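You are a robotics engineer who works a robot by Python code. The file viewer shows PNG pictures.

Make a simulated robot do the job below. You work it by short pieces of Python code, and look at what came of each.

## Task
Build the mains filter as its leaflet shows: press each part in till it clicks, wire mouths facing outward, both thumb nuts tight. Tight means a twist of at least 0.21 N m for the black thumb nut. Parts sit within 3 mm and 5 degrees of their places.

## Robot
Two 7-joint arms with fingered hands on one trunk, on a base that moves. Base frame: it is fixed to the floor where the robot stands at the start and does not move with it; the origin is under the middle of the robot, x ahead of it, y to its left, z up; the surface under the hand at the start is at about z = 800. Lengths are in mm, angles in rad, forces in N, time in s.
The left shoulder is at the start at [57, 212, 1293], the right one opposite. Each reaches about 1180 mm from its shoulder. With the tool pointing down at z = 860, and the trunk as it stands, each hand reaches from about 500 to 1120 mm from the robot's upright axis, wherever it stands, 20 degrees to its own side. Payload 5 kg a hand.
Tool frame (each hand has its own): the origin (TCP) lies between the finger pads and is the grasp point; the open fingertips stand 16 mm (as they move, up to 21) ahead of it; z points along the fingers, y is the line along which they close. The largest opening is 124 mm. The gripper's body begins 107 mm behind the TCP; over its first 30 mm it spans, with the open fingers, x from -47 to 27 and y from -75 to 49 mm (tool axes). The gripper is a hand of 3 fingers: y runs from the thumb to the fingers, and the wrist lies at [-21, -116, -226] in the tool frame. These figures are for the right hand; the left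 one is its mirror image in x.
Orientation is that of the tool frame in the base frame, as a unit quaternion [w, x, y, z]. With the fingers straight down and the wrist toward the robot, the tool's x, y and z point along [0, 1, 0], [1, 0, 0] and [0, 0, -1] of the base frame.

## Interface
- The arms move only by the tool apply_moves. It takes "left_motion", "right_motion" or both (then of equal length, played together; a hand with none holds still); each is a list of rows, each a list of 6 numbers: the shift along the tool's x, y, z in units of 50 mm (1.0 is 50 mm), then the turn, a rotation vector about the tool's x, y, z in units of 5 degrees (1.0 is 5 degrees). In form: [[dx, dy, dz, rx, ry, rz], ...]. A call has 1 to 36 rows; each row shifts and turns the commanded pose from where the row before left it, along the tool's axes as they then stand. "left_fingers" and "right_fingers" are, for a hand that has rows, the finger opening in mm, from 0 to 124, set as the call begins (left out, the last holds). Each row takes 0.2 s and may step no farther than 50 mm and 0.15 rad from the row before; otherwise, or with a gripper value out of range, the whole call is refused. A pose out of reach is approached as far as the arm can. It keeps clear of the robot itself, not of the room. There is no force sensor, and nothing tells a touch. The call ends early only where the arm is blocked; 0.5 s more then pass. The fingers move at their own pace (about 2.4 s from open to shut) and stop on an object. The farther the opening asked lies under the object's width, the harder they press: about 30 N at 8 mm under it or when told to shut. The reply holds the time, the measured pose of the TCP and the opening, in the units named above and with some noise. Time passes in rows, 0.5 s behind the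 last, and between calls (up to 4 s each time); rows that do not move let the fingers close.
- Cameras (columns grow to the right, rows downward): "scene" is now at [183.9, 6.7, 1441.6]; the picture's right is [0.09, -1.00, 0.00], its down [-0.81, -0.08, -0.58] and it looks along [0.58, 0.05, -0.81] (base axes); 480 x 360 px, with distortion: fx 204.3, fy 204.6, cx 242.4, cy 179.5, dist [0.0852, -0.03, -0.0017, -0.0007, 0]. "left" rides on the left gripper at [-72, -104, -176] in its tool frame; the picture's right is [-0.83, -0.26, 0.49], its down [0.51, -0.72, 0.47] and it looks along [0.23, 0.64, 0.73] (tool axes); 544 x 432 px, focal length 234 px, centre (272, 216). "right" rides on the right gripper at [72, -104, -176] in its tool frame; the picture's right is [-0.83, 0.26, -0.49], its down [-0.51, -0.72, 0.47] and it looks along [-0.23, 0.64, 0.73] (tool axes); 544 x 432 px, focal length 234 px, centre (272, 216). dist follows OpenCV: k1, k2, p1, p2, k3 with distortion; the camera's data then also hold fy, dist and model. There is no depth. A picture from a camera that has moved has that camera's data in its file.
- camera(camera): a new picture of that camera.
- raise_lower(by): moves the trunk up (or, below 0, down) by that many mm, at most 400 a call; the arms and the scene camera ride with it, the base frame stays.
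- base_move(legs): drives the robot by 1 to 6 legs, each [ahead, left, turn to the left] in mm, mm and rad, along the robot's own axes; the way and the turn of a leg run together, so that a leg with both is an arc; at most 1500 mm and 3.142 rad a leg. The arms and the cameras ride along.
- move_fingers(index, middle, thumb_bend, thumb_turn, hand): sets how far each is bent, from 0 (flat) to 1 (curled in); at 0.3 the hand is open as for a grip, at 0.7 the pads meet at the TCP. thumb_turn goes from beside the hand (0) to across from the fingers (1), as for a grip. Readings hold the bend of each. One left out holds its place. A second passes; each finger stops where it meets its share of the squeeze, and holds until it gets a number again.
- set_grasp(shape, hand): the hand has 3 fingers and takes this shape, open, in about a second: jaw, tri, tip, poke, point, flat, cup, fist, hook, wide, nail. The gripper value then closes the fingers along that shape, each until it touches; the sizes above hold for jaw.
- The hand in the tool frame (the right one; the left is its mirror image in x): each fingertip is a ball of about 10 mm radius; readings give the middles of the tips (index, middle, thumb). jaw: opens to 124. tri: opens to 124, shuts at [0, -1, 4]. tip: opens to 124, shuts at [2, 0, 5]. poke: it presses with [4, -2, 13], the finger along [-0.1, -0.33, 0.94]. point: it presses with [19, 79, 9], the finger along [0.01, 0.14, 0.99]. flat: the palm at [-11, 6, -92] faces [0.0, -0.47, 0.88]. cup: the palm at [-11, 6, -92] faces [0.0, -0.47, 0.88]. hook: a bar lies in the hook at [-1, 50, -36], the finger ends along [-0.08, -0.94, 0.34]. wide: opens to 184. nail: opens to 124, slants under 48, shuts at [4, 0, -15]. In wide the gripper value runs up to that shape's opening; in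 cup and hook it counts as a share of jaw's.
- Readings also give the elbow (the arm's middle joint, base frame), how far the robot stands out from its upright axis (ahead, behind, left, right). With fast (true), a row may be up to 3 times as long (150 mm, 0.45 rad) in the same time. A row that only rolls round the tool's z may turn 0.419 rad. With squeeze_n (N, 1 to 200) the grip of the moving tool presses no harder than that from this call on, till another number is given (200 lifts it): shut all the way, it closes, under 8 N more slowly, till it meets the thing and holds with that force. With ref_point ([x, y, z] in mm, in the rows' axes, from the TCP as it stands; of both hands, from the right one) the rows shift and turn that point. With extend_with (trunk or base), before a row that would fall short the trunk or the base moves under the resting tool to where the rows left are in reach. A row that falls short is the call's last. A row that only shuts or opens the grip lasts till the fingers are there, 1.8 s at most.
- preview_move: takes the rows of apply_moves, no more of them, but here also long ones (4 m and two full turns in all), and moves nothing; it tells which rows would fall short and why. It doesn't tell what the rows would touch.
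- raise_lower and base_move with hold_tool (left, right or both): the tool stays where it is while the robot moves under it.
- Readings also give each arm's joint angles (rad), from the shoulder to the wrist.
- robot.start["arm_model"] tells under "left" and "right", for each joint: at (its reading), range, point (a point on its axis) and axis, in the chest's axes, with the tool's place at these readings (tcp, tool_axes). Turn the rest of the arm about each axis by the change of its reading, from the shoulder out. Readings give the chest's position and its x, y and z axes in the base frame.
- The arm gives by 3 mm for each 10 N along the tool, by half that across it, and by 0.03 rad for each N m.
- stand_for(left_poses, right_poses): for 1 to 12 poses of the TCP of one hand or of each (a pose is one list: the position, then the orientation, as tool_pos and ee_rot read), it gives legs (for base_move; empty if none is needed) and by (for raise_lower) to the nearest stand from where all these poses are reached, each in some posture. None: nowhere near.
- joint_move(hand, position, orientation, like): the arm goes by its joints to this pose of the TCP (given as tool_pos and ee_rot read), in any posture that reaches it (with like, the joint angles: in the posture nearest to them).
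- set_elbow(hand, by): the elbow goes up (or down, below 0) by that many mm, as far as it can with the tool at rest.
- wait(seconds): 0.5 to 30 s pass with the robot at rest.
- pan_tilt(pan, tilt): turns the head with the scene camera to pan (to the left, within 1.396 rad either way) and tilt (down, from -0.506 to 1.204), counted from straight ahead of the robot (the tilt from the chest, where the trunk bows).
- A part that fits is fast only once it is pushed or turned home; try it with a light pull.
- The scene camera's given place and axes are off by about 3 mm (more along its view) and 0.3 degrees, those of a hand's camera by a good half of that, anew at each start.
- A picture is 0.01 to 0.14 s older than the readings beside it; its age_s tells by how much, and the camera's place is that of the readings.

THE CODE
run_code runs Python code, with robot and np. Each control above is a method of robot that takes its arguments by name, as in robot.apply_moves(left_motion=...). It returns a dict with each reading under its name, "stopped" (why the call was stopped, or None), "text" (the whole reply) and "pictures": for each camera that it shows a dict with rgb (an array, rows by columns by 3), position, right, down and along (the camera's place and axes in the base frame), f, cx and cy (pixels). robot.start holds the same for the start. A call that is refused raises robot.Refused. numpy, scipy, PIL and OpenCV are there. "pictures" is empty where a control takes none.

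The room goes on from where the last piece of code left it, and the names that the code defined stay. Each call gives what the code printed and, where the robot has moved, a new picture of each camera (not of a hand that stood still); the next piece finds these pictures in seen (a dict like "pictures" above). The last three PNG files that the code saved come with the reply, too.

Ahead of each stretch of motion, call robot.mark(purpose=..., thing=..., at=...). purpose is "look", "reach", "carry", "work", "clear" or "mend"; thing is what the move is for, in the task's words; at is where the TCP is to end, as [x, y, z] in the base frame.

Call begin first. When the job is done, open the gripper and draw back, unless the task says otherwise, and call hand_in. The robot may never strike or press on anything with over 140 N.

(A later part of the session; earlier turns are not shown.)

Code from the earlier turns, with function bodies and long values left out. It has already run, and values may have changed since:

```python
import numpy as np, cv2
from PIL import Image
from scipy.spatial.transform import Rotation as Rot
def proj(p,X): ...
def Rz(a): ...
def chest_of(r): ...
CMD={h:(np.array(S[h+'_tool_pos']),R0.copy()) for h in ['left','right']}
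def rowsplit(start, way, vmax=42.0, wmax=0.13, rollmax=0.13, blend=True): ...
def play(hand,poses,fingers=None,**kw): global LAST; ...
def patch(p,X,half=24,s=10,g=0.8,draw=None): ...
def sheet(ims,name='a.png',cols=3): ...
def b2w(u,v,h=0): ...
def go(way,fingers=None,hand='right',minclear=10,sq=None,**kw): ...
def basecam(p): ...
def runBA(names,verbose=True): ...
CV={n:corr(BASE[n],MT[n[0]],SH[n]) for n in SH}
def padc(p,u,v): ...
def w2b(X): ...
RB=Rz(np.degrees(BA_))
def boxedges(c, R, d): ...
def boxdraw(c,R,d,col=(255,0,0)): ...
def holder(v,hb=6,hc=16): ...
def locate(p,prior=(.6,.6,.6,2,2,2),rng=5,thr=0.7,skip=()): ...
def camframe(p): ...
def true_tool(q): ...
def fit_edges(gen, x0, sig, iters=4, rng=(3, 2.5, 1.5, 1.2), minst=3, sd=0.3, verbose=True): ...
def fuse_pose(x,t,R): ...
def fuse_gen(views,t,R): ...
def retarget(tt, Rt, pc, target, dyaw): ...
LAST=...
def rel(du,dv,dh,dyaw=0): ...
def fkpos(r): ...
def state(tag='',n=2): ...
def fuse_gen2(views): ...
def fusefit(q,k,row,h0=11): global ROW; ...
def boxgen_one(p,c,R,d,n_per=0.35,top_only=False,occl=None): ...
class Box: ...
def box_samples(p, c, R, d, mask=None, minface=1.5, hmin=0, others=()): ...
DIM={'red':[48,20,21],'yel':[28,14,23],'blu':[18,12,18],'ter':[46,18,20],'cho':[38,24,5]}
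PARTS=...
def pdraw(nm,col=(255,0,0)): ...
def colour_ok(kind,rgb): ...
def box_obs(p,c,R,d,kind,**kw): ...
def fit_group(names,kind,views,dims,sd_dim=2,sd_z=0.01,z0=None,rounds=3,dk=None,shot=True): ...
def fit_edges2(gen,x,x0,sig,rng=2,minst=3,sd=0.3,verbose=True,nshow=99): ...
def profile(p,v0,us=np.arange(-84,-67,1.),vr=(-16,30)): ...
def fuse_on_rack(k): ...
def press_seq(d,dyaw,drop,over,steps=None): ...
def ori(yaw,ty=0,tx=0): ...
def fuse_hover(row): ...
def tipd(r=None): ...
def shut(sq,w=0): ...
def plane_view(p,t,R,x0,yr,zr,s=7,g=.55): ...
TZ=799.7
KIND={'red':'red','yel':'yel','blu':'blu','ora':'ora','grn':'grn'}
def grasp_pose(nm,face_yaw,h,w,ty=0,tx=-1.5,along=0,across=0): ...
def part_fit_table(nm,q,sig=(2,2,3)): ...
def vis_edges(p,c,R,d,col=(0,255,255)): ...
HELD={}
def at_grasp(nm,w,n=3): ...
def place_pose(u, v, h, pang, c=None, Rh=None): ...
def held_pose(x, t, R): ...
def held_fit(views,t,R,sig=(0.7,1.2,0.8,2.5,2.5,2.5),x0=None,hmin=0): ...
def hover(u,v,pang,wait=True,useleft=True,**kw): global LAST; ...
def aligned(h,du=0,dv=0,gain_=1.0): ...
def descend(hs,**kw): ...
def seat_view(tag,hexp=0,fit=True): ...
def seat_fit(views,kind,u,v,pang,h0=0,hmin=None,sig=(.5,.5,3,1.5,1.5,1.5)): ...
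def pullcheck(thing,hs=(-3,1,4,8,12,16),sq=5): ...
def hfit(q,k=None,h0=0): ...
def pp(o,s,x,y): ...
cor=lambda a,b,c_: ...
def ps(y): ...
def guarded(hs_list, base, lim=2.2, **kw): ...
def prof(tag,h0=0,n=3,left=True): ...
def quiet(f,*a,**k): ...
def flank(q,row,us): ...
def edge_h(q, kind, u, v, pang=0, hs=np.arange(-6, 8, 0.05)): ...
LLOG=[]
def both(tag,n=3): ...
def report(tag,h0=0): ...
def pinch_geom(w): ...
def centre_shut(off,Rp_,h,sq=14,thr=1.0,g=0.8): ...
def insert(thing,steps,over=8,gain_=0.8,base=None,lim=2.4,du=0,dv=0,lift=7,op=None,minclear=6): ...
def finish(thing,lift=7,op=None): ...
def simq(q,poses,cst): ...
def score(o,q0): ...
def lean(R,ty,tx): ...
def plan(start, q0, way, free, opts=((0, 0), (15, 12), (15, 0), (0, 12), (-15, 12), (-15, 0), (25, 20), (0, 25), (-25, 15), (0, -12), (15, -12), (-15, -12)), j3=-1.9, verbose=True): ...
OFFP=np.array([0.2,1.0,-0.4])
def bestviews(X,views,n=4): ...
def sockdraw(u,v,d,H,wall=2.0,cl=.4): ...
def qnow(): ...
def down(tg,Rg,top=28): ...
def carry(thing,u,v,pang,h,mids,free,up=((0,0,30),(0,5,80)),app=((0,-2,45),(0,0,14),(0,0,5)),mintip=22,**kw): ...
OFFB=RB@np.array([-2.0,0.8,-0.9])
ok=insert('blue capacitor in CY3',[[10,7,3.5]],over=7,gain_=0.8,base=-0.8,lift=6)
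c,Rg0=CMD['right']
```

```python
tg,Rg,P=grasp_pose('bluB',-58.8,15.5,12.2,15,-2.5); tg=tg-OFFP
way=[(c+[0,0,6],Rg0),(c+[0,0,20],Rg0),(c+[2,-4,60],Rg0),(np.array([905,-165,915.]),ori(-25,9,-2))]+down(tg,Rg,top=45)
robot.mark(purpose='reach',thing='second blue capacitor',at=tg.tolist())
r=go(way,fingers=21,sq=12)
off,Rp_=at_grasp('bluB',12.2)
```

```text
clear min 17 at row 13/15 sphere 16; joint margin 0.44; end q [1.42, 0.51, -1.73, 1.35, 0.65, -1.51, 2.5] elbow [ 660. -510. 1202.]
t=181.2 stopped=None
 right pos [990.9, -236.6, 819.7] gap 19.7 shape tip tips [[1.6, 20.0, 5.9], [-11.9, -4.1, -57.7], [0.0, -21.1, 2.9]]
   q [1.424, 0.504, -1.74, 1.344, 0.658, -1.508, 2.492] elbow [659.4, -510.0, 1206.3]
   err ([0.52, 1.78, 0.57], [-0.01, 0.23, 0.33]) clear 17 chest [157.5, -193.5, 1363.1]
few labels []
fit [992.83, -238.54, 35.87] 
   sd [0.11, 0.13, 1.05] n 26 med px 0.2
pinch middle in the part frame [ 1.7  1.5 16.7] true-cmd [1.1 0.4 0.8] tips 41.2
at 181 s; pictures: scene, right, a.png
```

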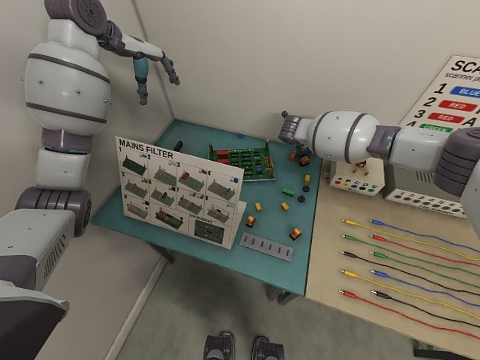

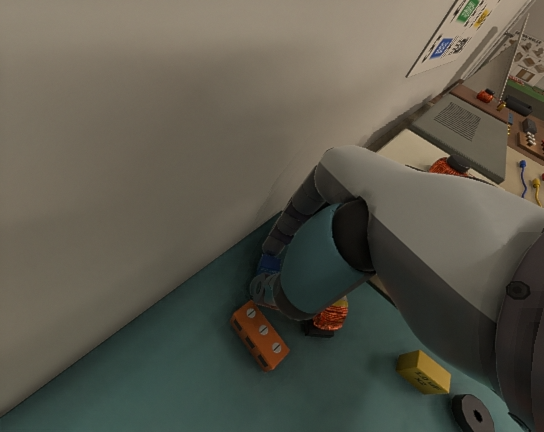

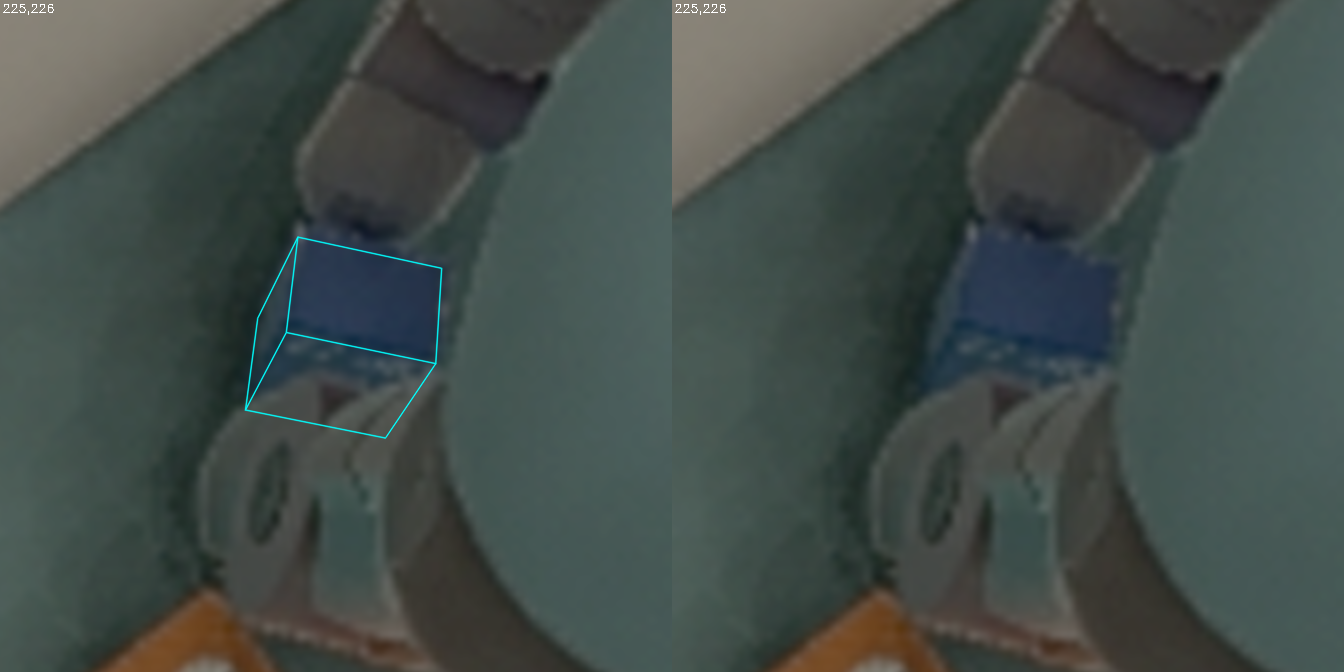

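```python
CV['bluB']=HELD['q']
r=centre_shut(off,Rp_,15.8,sq=12,thr=1.0)
T=place_pose(79,0,11.5,180)
q,k=carry('second blue capacitor',79,0,180,11.5,[(np.array([905,-140,918.]),ori(-15,15,-2))],{},up=((0,0,25),(-6,6,70)),app=((4,-6,62),(0,0,22),(0,0,6)),opts=((0,0),))
```

```text
shut [28.1 28.1] gap 7.1 [[2.6, 12.6, 4.8], [-0.1, -15.3, 3.3]] t 183.3
lean (0, 0) clear 29 margin 0.41 maxstep 0.08 min|j6| 0.83 [1.52, 0.57, -1.89, 1.68, 0.48, -0.83, 1.77] ok True
clear min 18 at row 0/15 sphere 16; joint margin 0.41; end q [1.52, 0.57, -1.89, 1.68, 0.48, -0.83, 1.77] elbow [ 664. -537. 1241.]
t=186.8 stopped=None
 right pos [866.7, -45.1, 847.3] gap 7.1 shape tip tips [[2.6, 12.6, 4.8], [-12.4, -4.1, -70.2], [-0.1, -15.3, 3.3]]
   q [1.52, 0.567, -1.887, 1.682, 0.483, -0.838, 1.77] elbow [665.6, -535.7, 1243.0]
   err ([-1.22, 2.18, 2.39], [-0.17, -0.07, 0.06]) clear 95 chest [157.5, -193.8, 1362.9]
locate right 15 labels, shot [-0.5  2.   0.2  0.2 -0.5  1.3] rms px 0.08
 cmd h 31.9 vis-cmd(uvh) [-3.31, -0.08, 0.49] fk-cmd [-1.5, -0.15, 0.59] gap 7.1 [[2.6, 12.6, 4.8], [-0.1, -15.3, 3.3]]
locate left 15 labels, shot [ 0.  -0.6  0.2 -2.4 -0.1 -0.4] rms px 0.05
fit [0.69, -0.06, 1.07, -1.06, 1.3, -1.19] 
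   sd [0.15, 0.25, 0.43, 1.28, 0.81, 0.97] n 38 med px 0.2
foot [-1.61, -0.51, 13.98] tilt u,v,yaw [1.14, -1.35, -1.18]
at 187 s; pictures: scene, right, a.png
```

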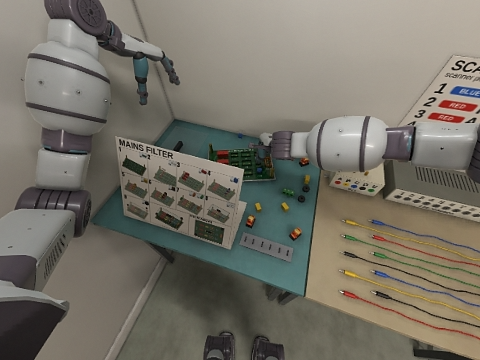

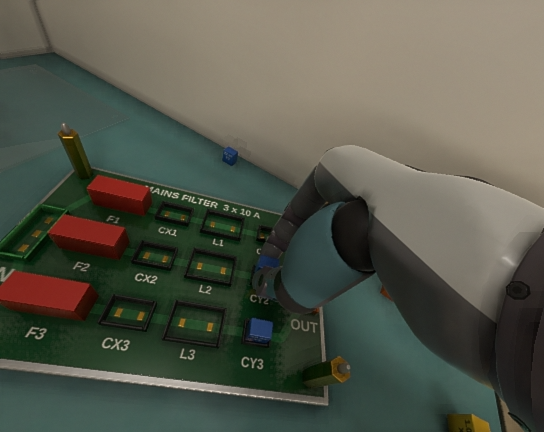

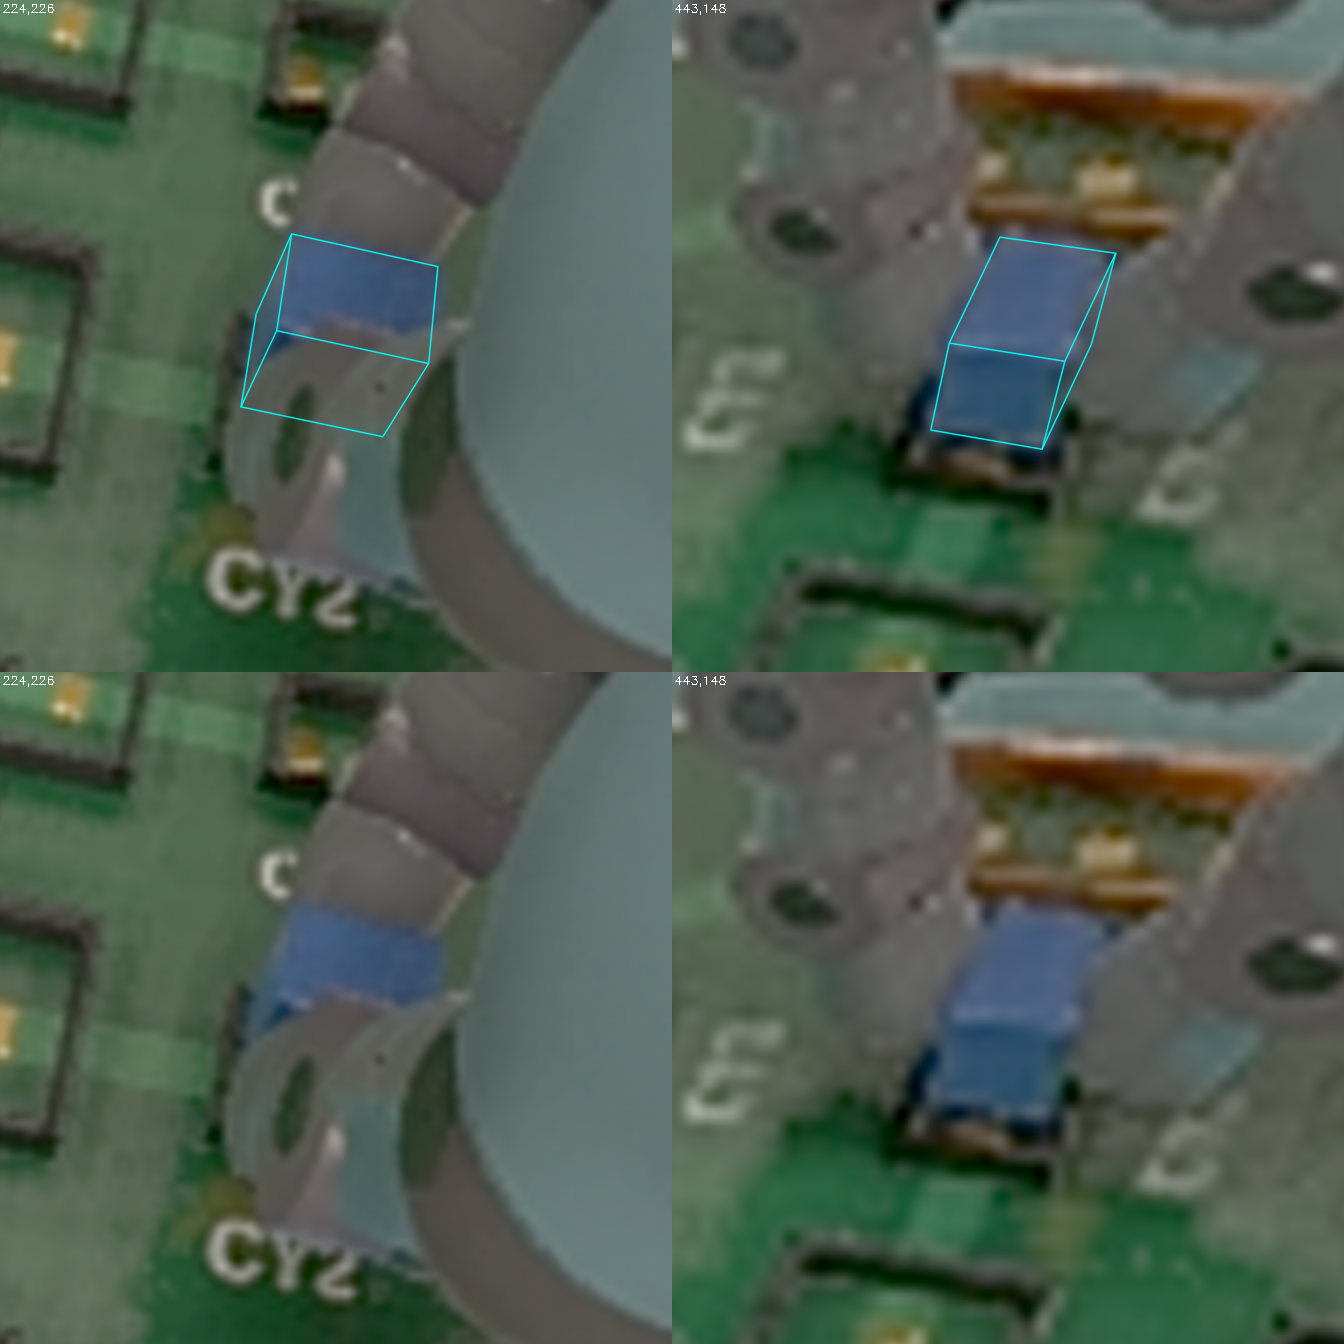

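```python
ok=insert('blue capacitor in CY2',[[10.5,7,3.5]],over=7,gain_=0.7,base=0.0,lift=6); print(ok)
```

```text
clear min 74 at row 3/4 sphere 8; joint margin 0.67; end q [1.5, 0.56, -1.89, 1.64, 0.49, -0.78, 1.76] elbow [ 662. -535. 1230.]
locate right 13 labels, shot [-0.6  1.7  1.3  0.2  0.5  2.9] rms px 0.08
h 3.5 cmd h 21.4 vis-cmd(uvh) [-2.89, 0.1, 2.46] fk-cmd [-2.39, -0.2, 2.99] gap 7.2 [[2.6, 12.6, 4.8], [1.1, -15.1, 2.5]]
   lag 2.5 foot by hand [0.4 0.2 5.5]
   CAUGHT
False
at 188 s; pictures: scene, right
```

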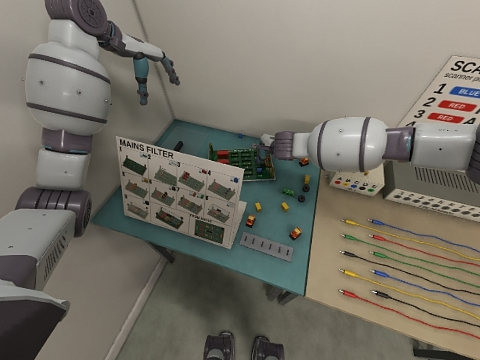

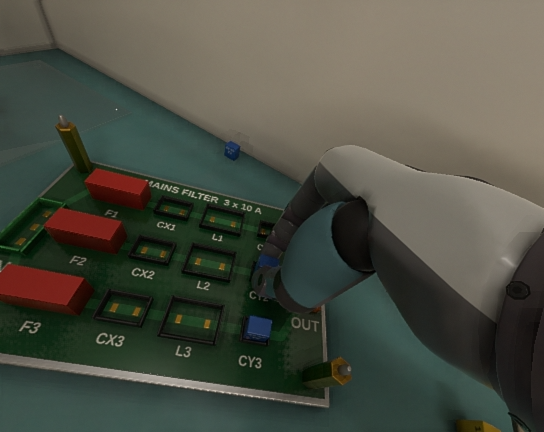

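```python
q,k,t,R=both('rest',4)
x=held_fit([q,k],t,R); c_,Rp_=held_pose(x,t,R); d=DIM['blu']
print('foot',(w2b(c_)-[79,0,0]).round(2),np.degrees(Rot.from_matrix(RB.T@Rp_@Rz(-180)).as_rotvec()).round(2))
cc=c_+[0,0,10]; sheet([patch(q,cc,30,10,.55,vis_edges(q,c_,Rp_,d)),patch(k,cc,20,15,.55,vis_edges(k,c_,Rp_,d)),patch(q,cc,30,10,.55),patch(k,cc,20,15,.55)],cols=2)
```

```text
locate right 13 labels, shot [-0.6  1.7  1.3  0.2  0.6  2.9] rms px 0.08
rest cmd h 21.4 vis-cmd(uvh) [-2.89, 0.1, 2.46] fk-cmd [-2.39, -0.2, 2.99] gap 7.2 [[2.6, 12.6, 4.8], [1.1, -15.1, 2.5]]
fit [0.12, -1.04, 0.36, -4.27, -1.43, -1.46] 
   sd [0.18, 0.26, 0.46, 1.28, 1.04, 1.24] n 36 med px 0.27
foot [0.2 2.  4.8] [ 3.5  2.5 -0.5]
at 188 s; pictures: a.png
```

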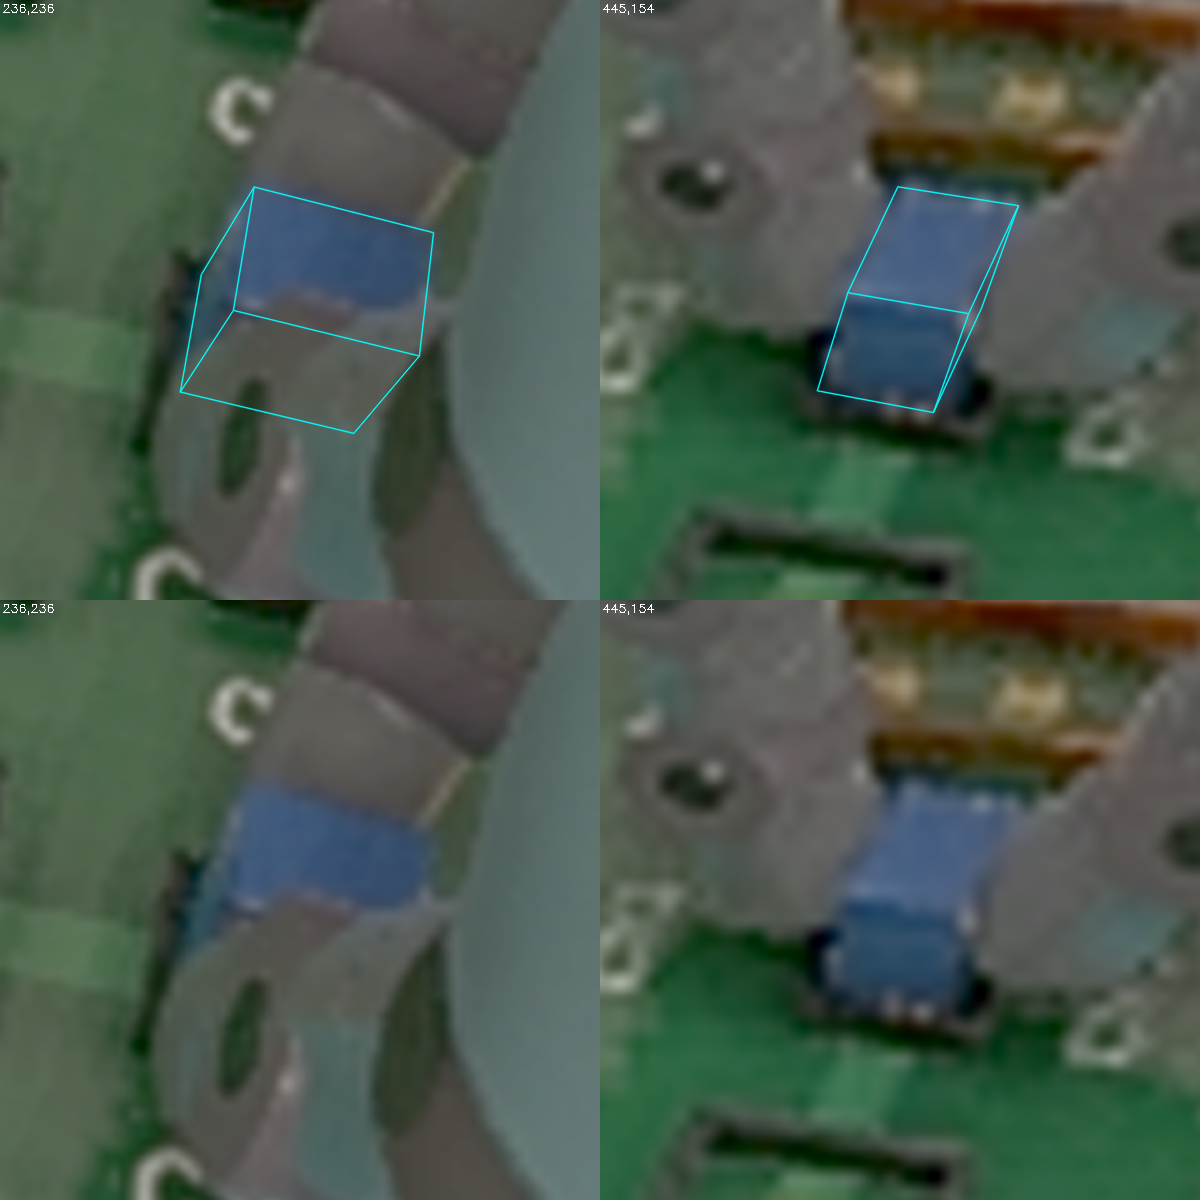

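```python
def press_on(thing,hs,lift=6,gain_=0.7,du=0,dv=0):
    r=play('right',[aligned(h,gain_=gain_,du=du,dv=dv) for h in hs]); q,k,x=report('pressed',0)
    if abs(x[2])>1.8: print('NOT HOME'); return False
    return finish(thing,lift)
print(press_on('blue capacitor in CY2',[0.5,-3.5,-7]))
```

```text
locate right 13 labels, shot [-1.   2.1  3.2  1.4  0.   2.3] rms px 0.08
pressed cmd h 10.9 vis-cmd(uvh) [-2.98, 0.09, 6.66] fk-cmd [-2.22, 0.28, 7.54] gap 7.0 [[2.6, 12.6, 4.8], [1.1, -15.1, 2.5]]
    free fit [0.51, 0.59, -0.01, 0.52, -0.1, -0.86] edge h [3.05, 0.4, 3.75]
locate right 13 labels, shot [-0.6  1.7  0.2  0.   0.1  2.8] rms px 0.08
eased cmd h 17.2 vis-cmd(uvh) [-2.54, 0.36, 0.69] fk-cmd [-2.24, 0.09, 1.35] gap 9.5 [[2.6, 12.6, 4.8], [0.5, -16.0, 3.3]]
locate right 13 labels, shot [ 0.   1.5 -1.1 -0.4  0.1  1.9] rms px 0.08
light pull cmd h 23.2 vis-cmd(uvh) [-2.25, 0.51, -1.21] fk-cmd [-2.4, -0.27, -0.92] gap 9.6 [[2.3, 14.2, 6.2], [1.1, -17.4, 4.9]]
    free fit [-0.05, 0.51, -0.14, -0.08, 0.32, -1.06] edge h [1.9, -0.0, 4.8]
    hand rose 4.1
True
at 192 s; pictures: scene, a.png
```

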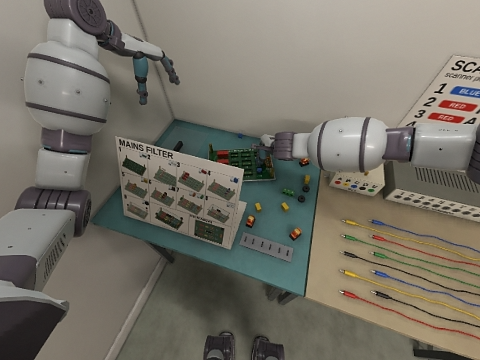

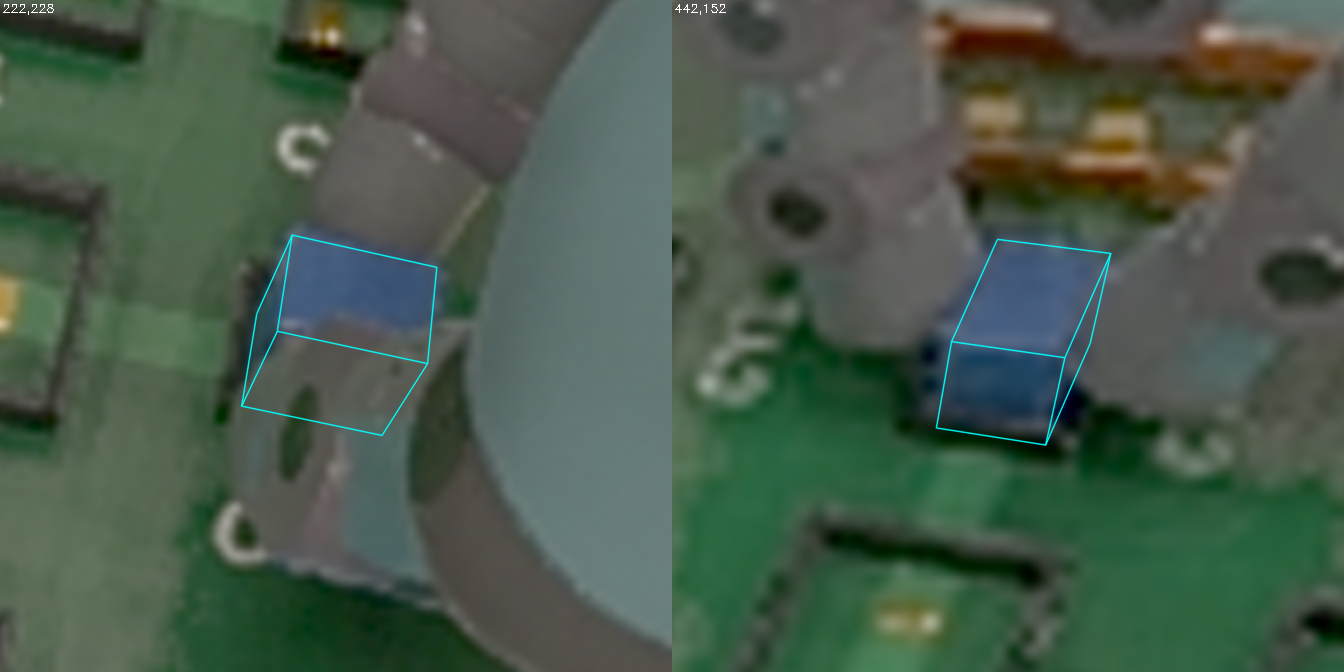

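```python
PARTS['bluB'][0]='done'
q12=LLOG[-1][1]; k12=LLOG[-1][2]
c,Rg0=CMD['right']
for ty in (-14,-18,-22,-26):
  for tx in (-2.5,):
    tg,Rg,P=grasp_pose('bluA',89.4,15.5,17.3,ty,tx); tg=tg-OFFB
    way=[(c+[0,0,6],Rg0),(c+[0,0,20],Rg0),(c+[2,2,65],Rg0),(np.array([935,25,925.]),ori(55,-5,-2))]+[(tg+[-10,0,60],Rg)]+down(tg,Rg,top=28)
    w,q_=plan(CMD['right'],qnow(),way,{3:1,2:.3})
    o=simq(qnow(),rowsplit(CMD['right'],w),chest_of(LAST)); print(ty,len(o),np.round(score(o,qnow()),2),o[-1][2].round(2).tolist(),all(a[3] for a in o), o[-1][0])
```

```text
lean (0, 12) clear 4 margin 0.48 maxstep 0.29 min|j6| 0.53 [1.44, 0.11, -1.69, 0.71, 1.89, -0.56, -0.99] ok True
-14 16 [4.5 0.5 0.3 0.5] [1.44, 0.11, -1.69, 0.71, 1.89, -0.56, -0.99] True 4.4451235701723135
lean (0, 12) clear 9 margin 0.48 maxstep 0.28 min|j6| 0.46 [1.46, 0.14, -1.76, 0.79, 1.81, -0.47, -0.89] ok True
-18 16 [8.6 0.5 0.3 0.5] [1.46, 0.14, -1.76, 0.79, 1.81, -0.47, -0.89] True 8.600136150258436
lean (0, 12) clear 12 margin 0.48 maxstep 0.27 min|j6| 0.37 [1.5, 0.15, -1.86, 0.86, 1.72, -0.37, -0.76] ok True
-22 16 [11.9  0.5  0.3  0.4] [1.5, 0.15, -1.86, 0.86, 1.72, -0.37, -0.76] True 11.905023791577833
lean (0, 12) clear 15 margin 0.48 maxstep 0.22 min|j6| 0.25 [1.56, 0.15, -2.02, 0.92, 1.61, -0.25, -0.56] ok True
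-26 16 [15.1  0.5  0.2  0.2] [1.56, 0.15, -2.02, 0.92, 1.61, -0.25, -0.56] True 15.142658047064856
at 192 s; pictures: none, as the robot has not moved
```

```python
old=list(PARTS['bluA'])
vs=[LLOG[-1][1],LLOG[-1][2],LLOG[-5][1],LLOG[-5][2]]
print([l[0] for l in LLOG[-8:]])
print(fit_group(['bluA'],'blu',vs,DIM['blu'],sd_dim=0.1)); print(old,PARTS['bluA'])
_,x,y,a=PARTS['bluA']; cc=np.array([x,y,TZ])
sheet([patch(v,cc+[0,0,10],22,12,.6,vis_edges(v,cc,Rz(a),DIM['blu'])) for v in vs],cols=2)
for ty in (-18,-22,-26):
    tg,Rg,P=grasp_pose('bluA',a,15.5,17.3,ty,-2.5); tg=tg-OFFB
    way=[(c+[0,0,6],Rg0),(c+[0,0,20],Rg0),(c+[2,2,65],Rg0),(np.array([935,25,925.]),ori(55,-5,-2))]+[(tg+[-10,0,60],Rg)]+down(tg,Rg,top=28)
    w,q_=plan(CMD['right'],qnow(),way,{3:1,2:.3})
    cH=Rg.T@(cc-tg-OFFB); RH=Rg.T@Rz(a); T=place_pose(79,52,0,180,cH,RH)
    way2=[(tg+[-3,0,30],Rg),(tg+[-25,-12,80],Rz(5)@Rg),(T[0]+[6,4,62],T[1]),(T[0]+[0,0,25],T[1]),T]
    o=simq(q_,rowsplit((tg,Rg),way2),chest_of(LAST)); print(ty,len(o),np.round(score(o,q_),2),o[-1][2].round(2).tolist(),all(a[3] for a in o), o[-1][0])
```

```text
['light pull', 'pressed', 'eased', 'light pull', 'rest', 'pressed', 'eased', 'light pull']
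fit [17.33, 12.18, 20.25, 799.7, 1012.85, 86.9, 89.95] 
   sd [0.09, 0.1, 0.1, 0.01, 0.48, 0.35, 1.25] n 83 med px 0.1
[ 17.3  12.2  20.2 799.7]
['blu', 1012.8429142725831, 86.88558642661195, 89.3715060858158] ['blu', 1012.846691181347, 86.90176577315798, 89.94829148305301]
lean (0, 12) clear 9 margin 0.48 maxstep 0.29 min|j6| 0.47 [1.46, 0.14, -1.75, 0.78, 1.82, -0.47, -0.92] ok True
-18 8 [41.9  0.6  0.1  0.5] [1.44, 0.49, -1.69, 1.26, 1.91, -0.59, -1.28] True 74.92336811363657
lean (0, 12) clear 12 margin 0.48 maxstep 0.28 min|j6| 0.38 [1.49, 0.16, -1.85, 0.86, 1.74, -0.38, -0.79] ok True
-22 8 [47.   0.6  0.2  0.4] [1.46, 0.51, -1.74, 1.31, 1.88, -0.5, -1.27] True 87.45366913140151
lean (0, 12) clear 15 margin 0.48 maxstep 0.23 min|j6| 0.26 [1.55, 0.15, -2.0, 0.91, 1.63, -0.26, -0.6] ok True
-26 8 [50.3  0.5  0.2  0.3] [1.49, 0.52, -1.82, 1.36, 1.86, -0.39, -1.25] True 82.39181440574657
at 192 s; pictures: a.png
```

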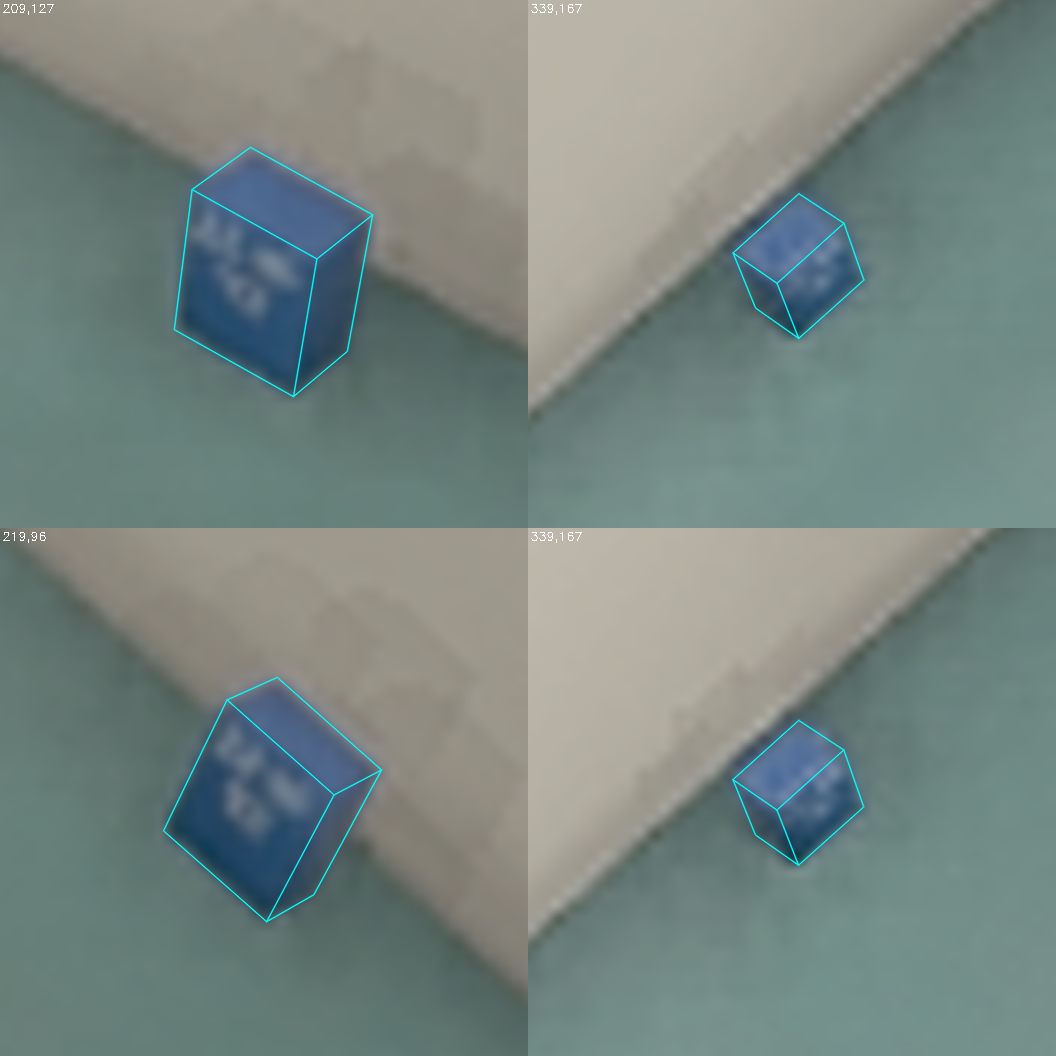

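```python
a=PARTS['bluA'][3]
tg,Rg,P=grasp_pose('bluA',a,15.5,17.3,-23,-2.5); tg=tg-OFFB
way=[(c+[0,0,6],Rg0),(c+[0,0,20],Rg0),(c+[2,2,65],Rg0),(np.array([935,25,925.]),ori(55,-5,-2))]+[(tg+[-10,0,60],Rg)]+down(tg,Rg,top=28)
w,q_=plan(CMD['right'],qnow(),way,{3:1,2:.3})
robot.mark(purpose='reach',thing='third blue capacitor',at=tg.tolist())
r=go(w,fingers=26,sq=12,wmax=0.12)
off,Rp_=at_grasp('bluA',17.3)
```

```text
lean (0, 12) clear 13 margin 0.48 maxstep 0.27 min|j6| 0.35 [1.5, 0.16, -1.88, 0.87, 1.71, -0.35, -0.75] ok True
clear min 13 at row 15/17 sphere 16; joint margin 0.49; end q [1.5, 0.16, -1.88, 0.87, 1.71, -0.35, -0.75] elbow [ 676. -341. 1219.]
t=195.6 stopped=None
 right pos [1012.6, 87.6, 821.9] gap 24.7 shape tip tips [[2.1, 23.4, 4.5], [-12.1, -3.7, -57.2], [0.2, -23.7, 4.2]]
   q [1.487, 0.157, -1.847, 0.866, 1.691, -0.361, -0.764] elbow [672.4, -343.4, 1217.1]
   err ([-0.01, 2.22, 1.54], [0.23, -0.13, 0.11]) clear 14 chest [156.4, -193.6, 1363.9]
locate right 5 labels, shot [0.4 2.  0.5 0.6 0.1 1. ] rms px 0.07
fit [1012.78, 86.8, 87.38] 
   sd [0.11, 0.11, 0.81] n 36 med px 0.13
pinch middle in the part frame [ 1.1 -0.  17.1] true-cmd [0.  3.1 0.7] tips 47.1
at 196 s; pictures: scene, right, a.png
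```

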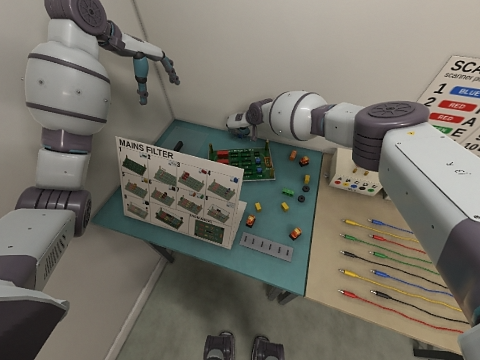

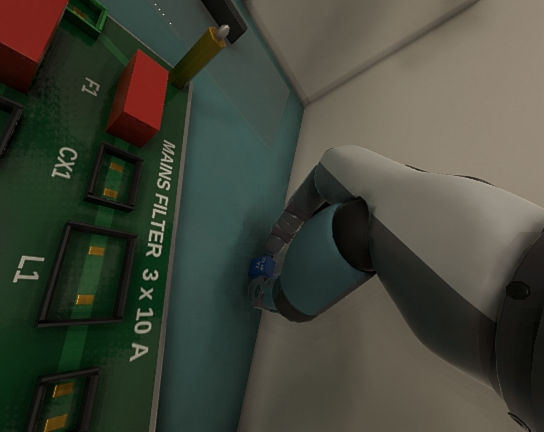

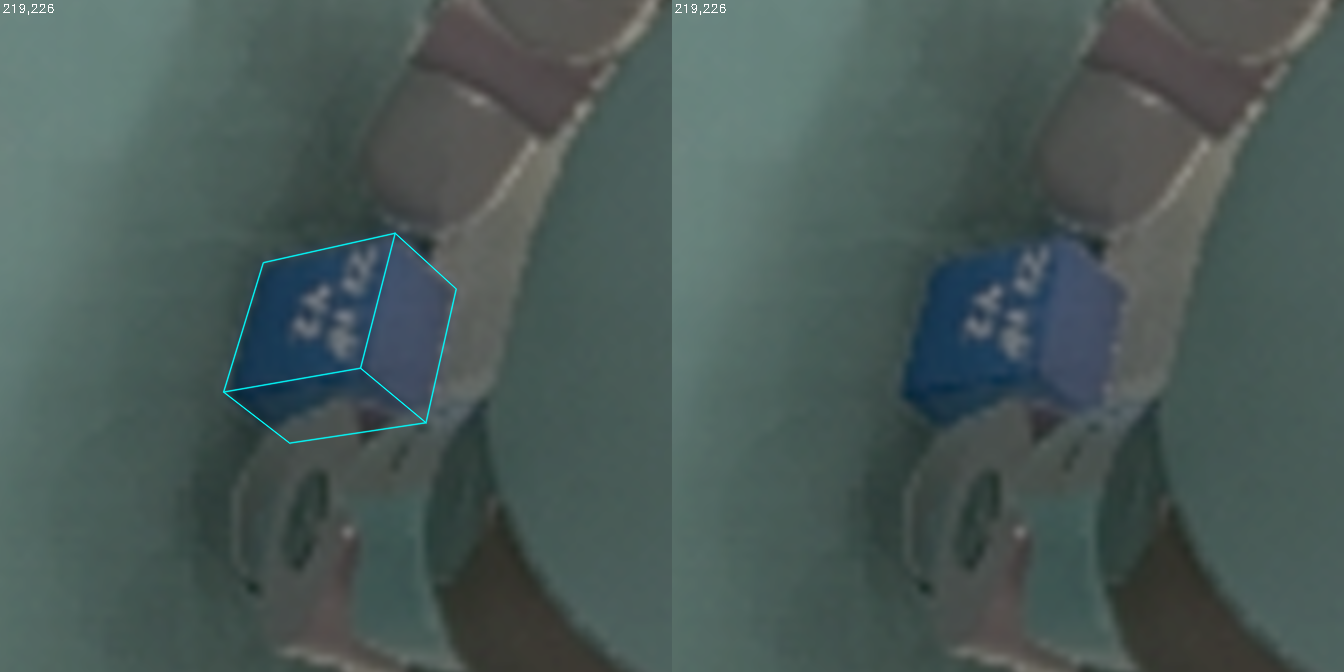

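```python
CV['bluA']=HELD['q']
r=centre_shut(off,Rp_,15.3,sq=12,thr=1.0)
q,k=carry('third blue capacitor',79,52,180,11.5,[],{},up=((-1,0,15),(-12,-6,55)),app=((8,14,45),(0,0,18),(0,0,6)),opts=((0,0),))
```

```text
shut [33.5 33.5] gap 12.9 [[3.2, 14.7, 5.3], [-0.2, -18.6, 3.2]] t 197.8
lean (0, 0) clear 56 margin 0.58 maxstep 0.25 min|j6| 0.36 [1.45, 0.51, -1.71, 1.31, 1.9, -0.53, -1.34] ok True
clear min 16 at row 0/7 sphere 16; joint margin 0.58; end q [1.45, 0.51, -1.71, 1.31, 1.9, -0.53, -1.34] elbow [ 663. -511. 1216.]
t=199.8 stopped=None
 right pos [914.6, -24.8, 845.6] gap 12.9 shape tip tips [[3.2, 14.7, 5.3], [-11.9, -3.6, -70.5], [-0.2, -18.6, 3.2]]
   q [1.449, 0.513, -1.7, 1.319, 1.887, -0.538, -1.326] elbow [663.6, -510.6, 1215.8]
   err ([-0.54, 0.85, 0.28], [-0.06, -0.11, -0.0]) clear 87 chest [156.7, -193.4, 1363.4]
locate right 14 labels, shot [ 0.8  2.5 -0.2 -1.1  1.5  0.8] rms px 0.09
 cmd h 32.3 vis-cmd(uvh) [-2.56, 0.64, -0.18] fk-cmd [-1.24, -0.34, 0.67] gap 12.9 [[3.2, 14.7, 5.3], [-0.2, -18.6, 3.2]]
locate left 16 labels, shot [-1.1  0.1 -0.2  0.7  3.7 -0.1] rms px 0.05
fit [0.04, 0.78, 1.92, -5.15, -0.45, 3.21] 
   sd [0.57, 0.73, 0.74, 0.84, 1.49, 1.26] n 28 med px 0.21
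foot [-0.75, 0.42, 14.19] tilt u,v,yaw [4.99, 0.41, 3.28]
at 200 s; pictures: scene, right, a.png
```

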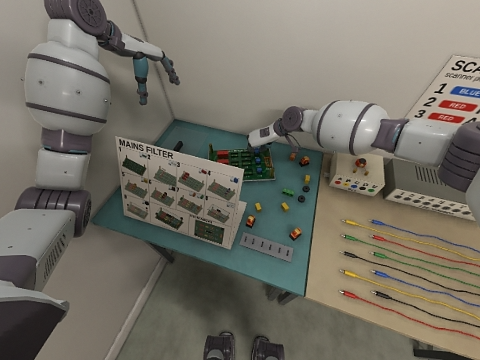

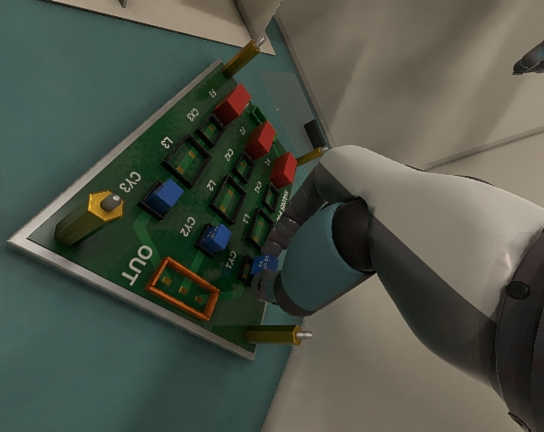

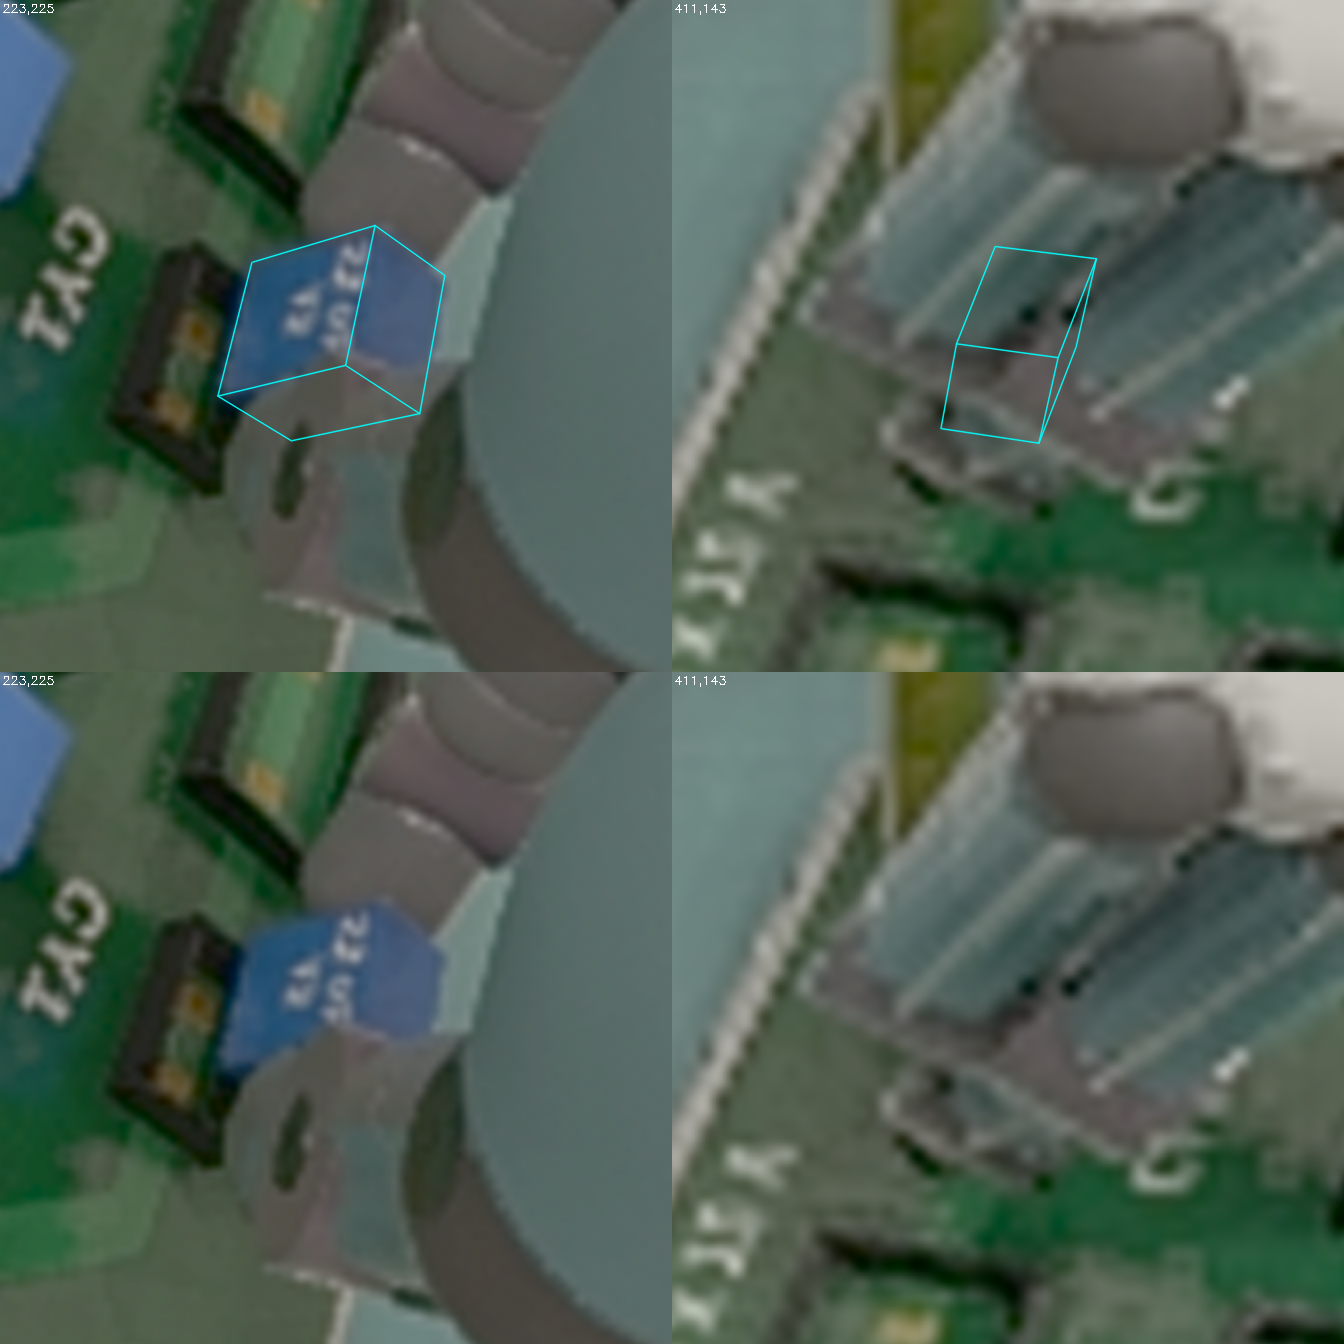

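```python
ok=insert('blue capacitor in CY1',[[10.5,7,3.5]],over=7,gain_=0.8,base=-0.3,lim=2.9,lift=6); print(ok)
```

```text
clear min 78 at row 0/4 sphere 8; joint margin 0.85; end q [1.44, 0.48, -1.71, 1.25, 1.91, -0.57, -1.29] elbow [ 664. -495. 1207.]
locate right 14 labels, shot [0.5 2.  1.  0.8 0.2 1.1] rms px 0.07
h 3.5 cmd h 21.6 vis-cmd(uvh) [-2.54, 1.07, 2.3] fk-cmd [-1.58, 0.15, 1.97] gap 13.5 [[3.2, 14.7, 5.3], [-0.2, -18.6, 3.2]]
   lag 2.6 foot by hand [-0.   0.5  6. ]
locate right 13 labels, shot [ 0.6  2.7  3.   1.5 -0.4 -0.8] rms px 0.1
pressed cmd h 11.2 vis-cmd(uvh) [-2.35, 0.43, 6.57] fk-cmd [-1.31, -0.69, 7.39] gap 13.6 [[3.2, 14.7, 5.3], [-0.2, -18.6, 3.2]]
    free fit [0.6, 0.52, 0.44, 0.58, -3.74, -5.28] edge h [-3.9, 5.2, 1.85]
locate right 14 labels, shot [ 0.8  2.2  0.7  0.1 -0.5  0.5] rms px 0.07
eased cmd h 17.5 vis-cmd(uvh) [-2.78, 0.9, 1.66] fk-cmd [-3.61, -0.24, 1.42] gap 12.2 [[2.7, 16.3, 6.5], [0.6, -19.6, 3.7]]
locate right 14 labels, shot [ 0.5  2.  -0.1 -0.1  0.1  1.1] rms px 0.08
light pull cmd h 23.5 vis-cmd(uvh) [-2.74, 1.27, -0.55] fk-cmd [-0.78, 1.35, 1.1] gap 12.4 [[2.2, 15.9, 6.2], [1.0, -19.4, 3.5]]
    free fit [0.62, 0.0, 1.98, 4.66, 1.61, 1.88] edge h [-3.9, 6.9, 4.25]
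    hand rose 3.8
False
at 205 s; pictures: scene, right, a.png
```

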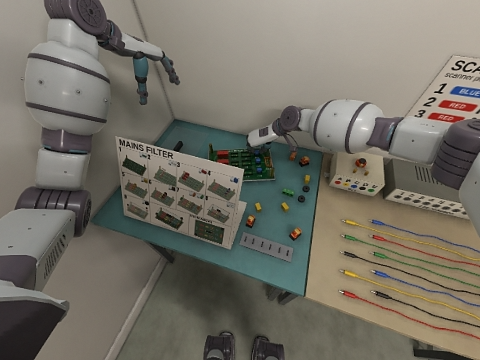

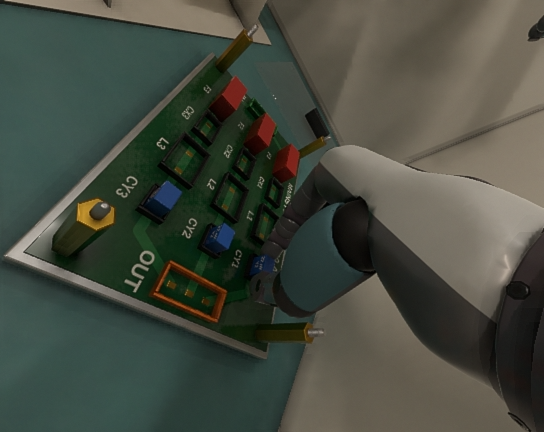

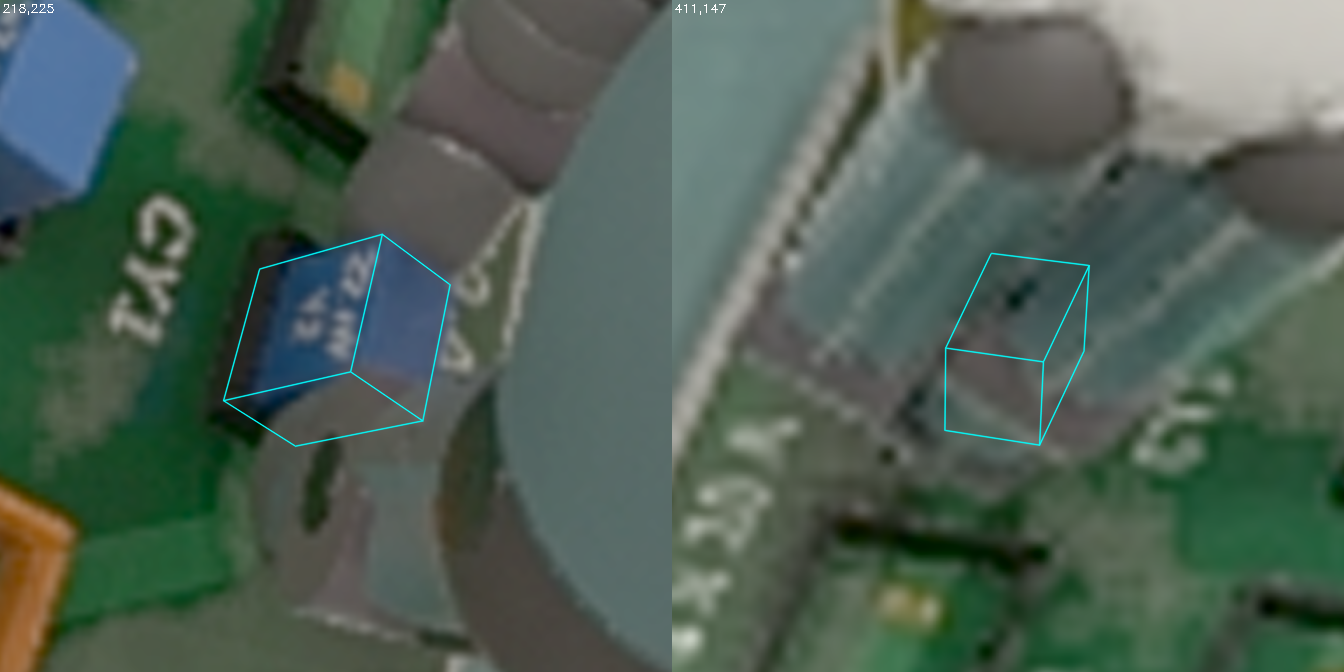

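```python
def plane_img(p,c,ex,ey,hx,hy,s=16):
    xs=np.arange(-hx,hx,1/s); ys=np.arange(hy,-hy,-1/s); X,Y=np.meshgrid(xs,ys)
    Pw=c+X[...,None]*ex+Y[...,None]*ey; uv=proj(p,Pw.reshape(-1,3)).reshape(*X.shape,2).astype(np.float32)
    im=cv2.remap(np.asarray(p['rgb'],np.float32),uv[...,0],uv[...,1],cv2.INTER_CUBIC); return im
ims=[]
for tag,q,k in LLOG[-3:]:
    row=[]
    for v in (52,0):
        im=plane_img(q,b2w(79,v-6.1,12),RB[:,0],np.array([0,0,1.]),14,14)
        im=(np.clip(im/255,0,1)**.55*255).astype(np.uint8).copy()
        for h in (7,20.3): y=int((14-(h-12))*16); im[y,:40]=(255,255,0); im[y,-40:]=(255,255,0)
        row.append(im)
    ims.append(np.vstack(row))
Image.fromarray(np.hstack(ims)).save('a.png')
```

```text
at 205 s; pictures: a.png
```

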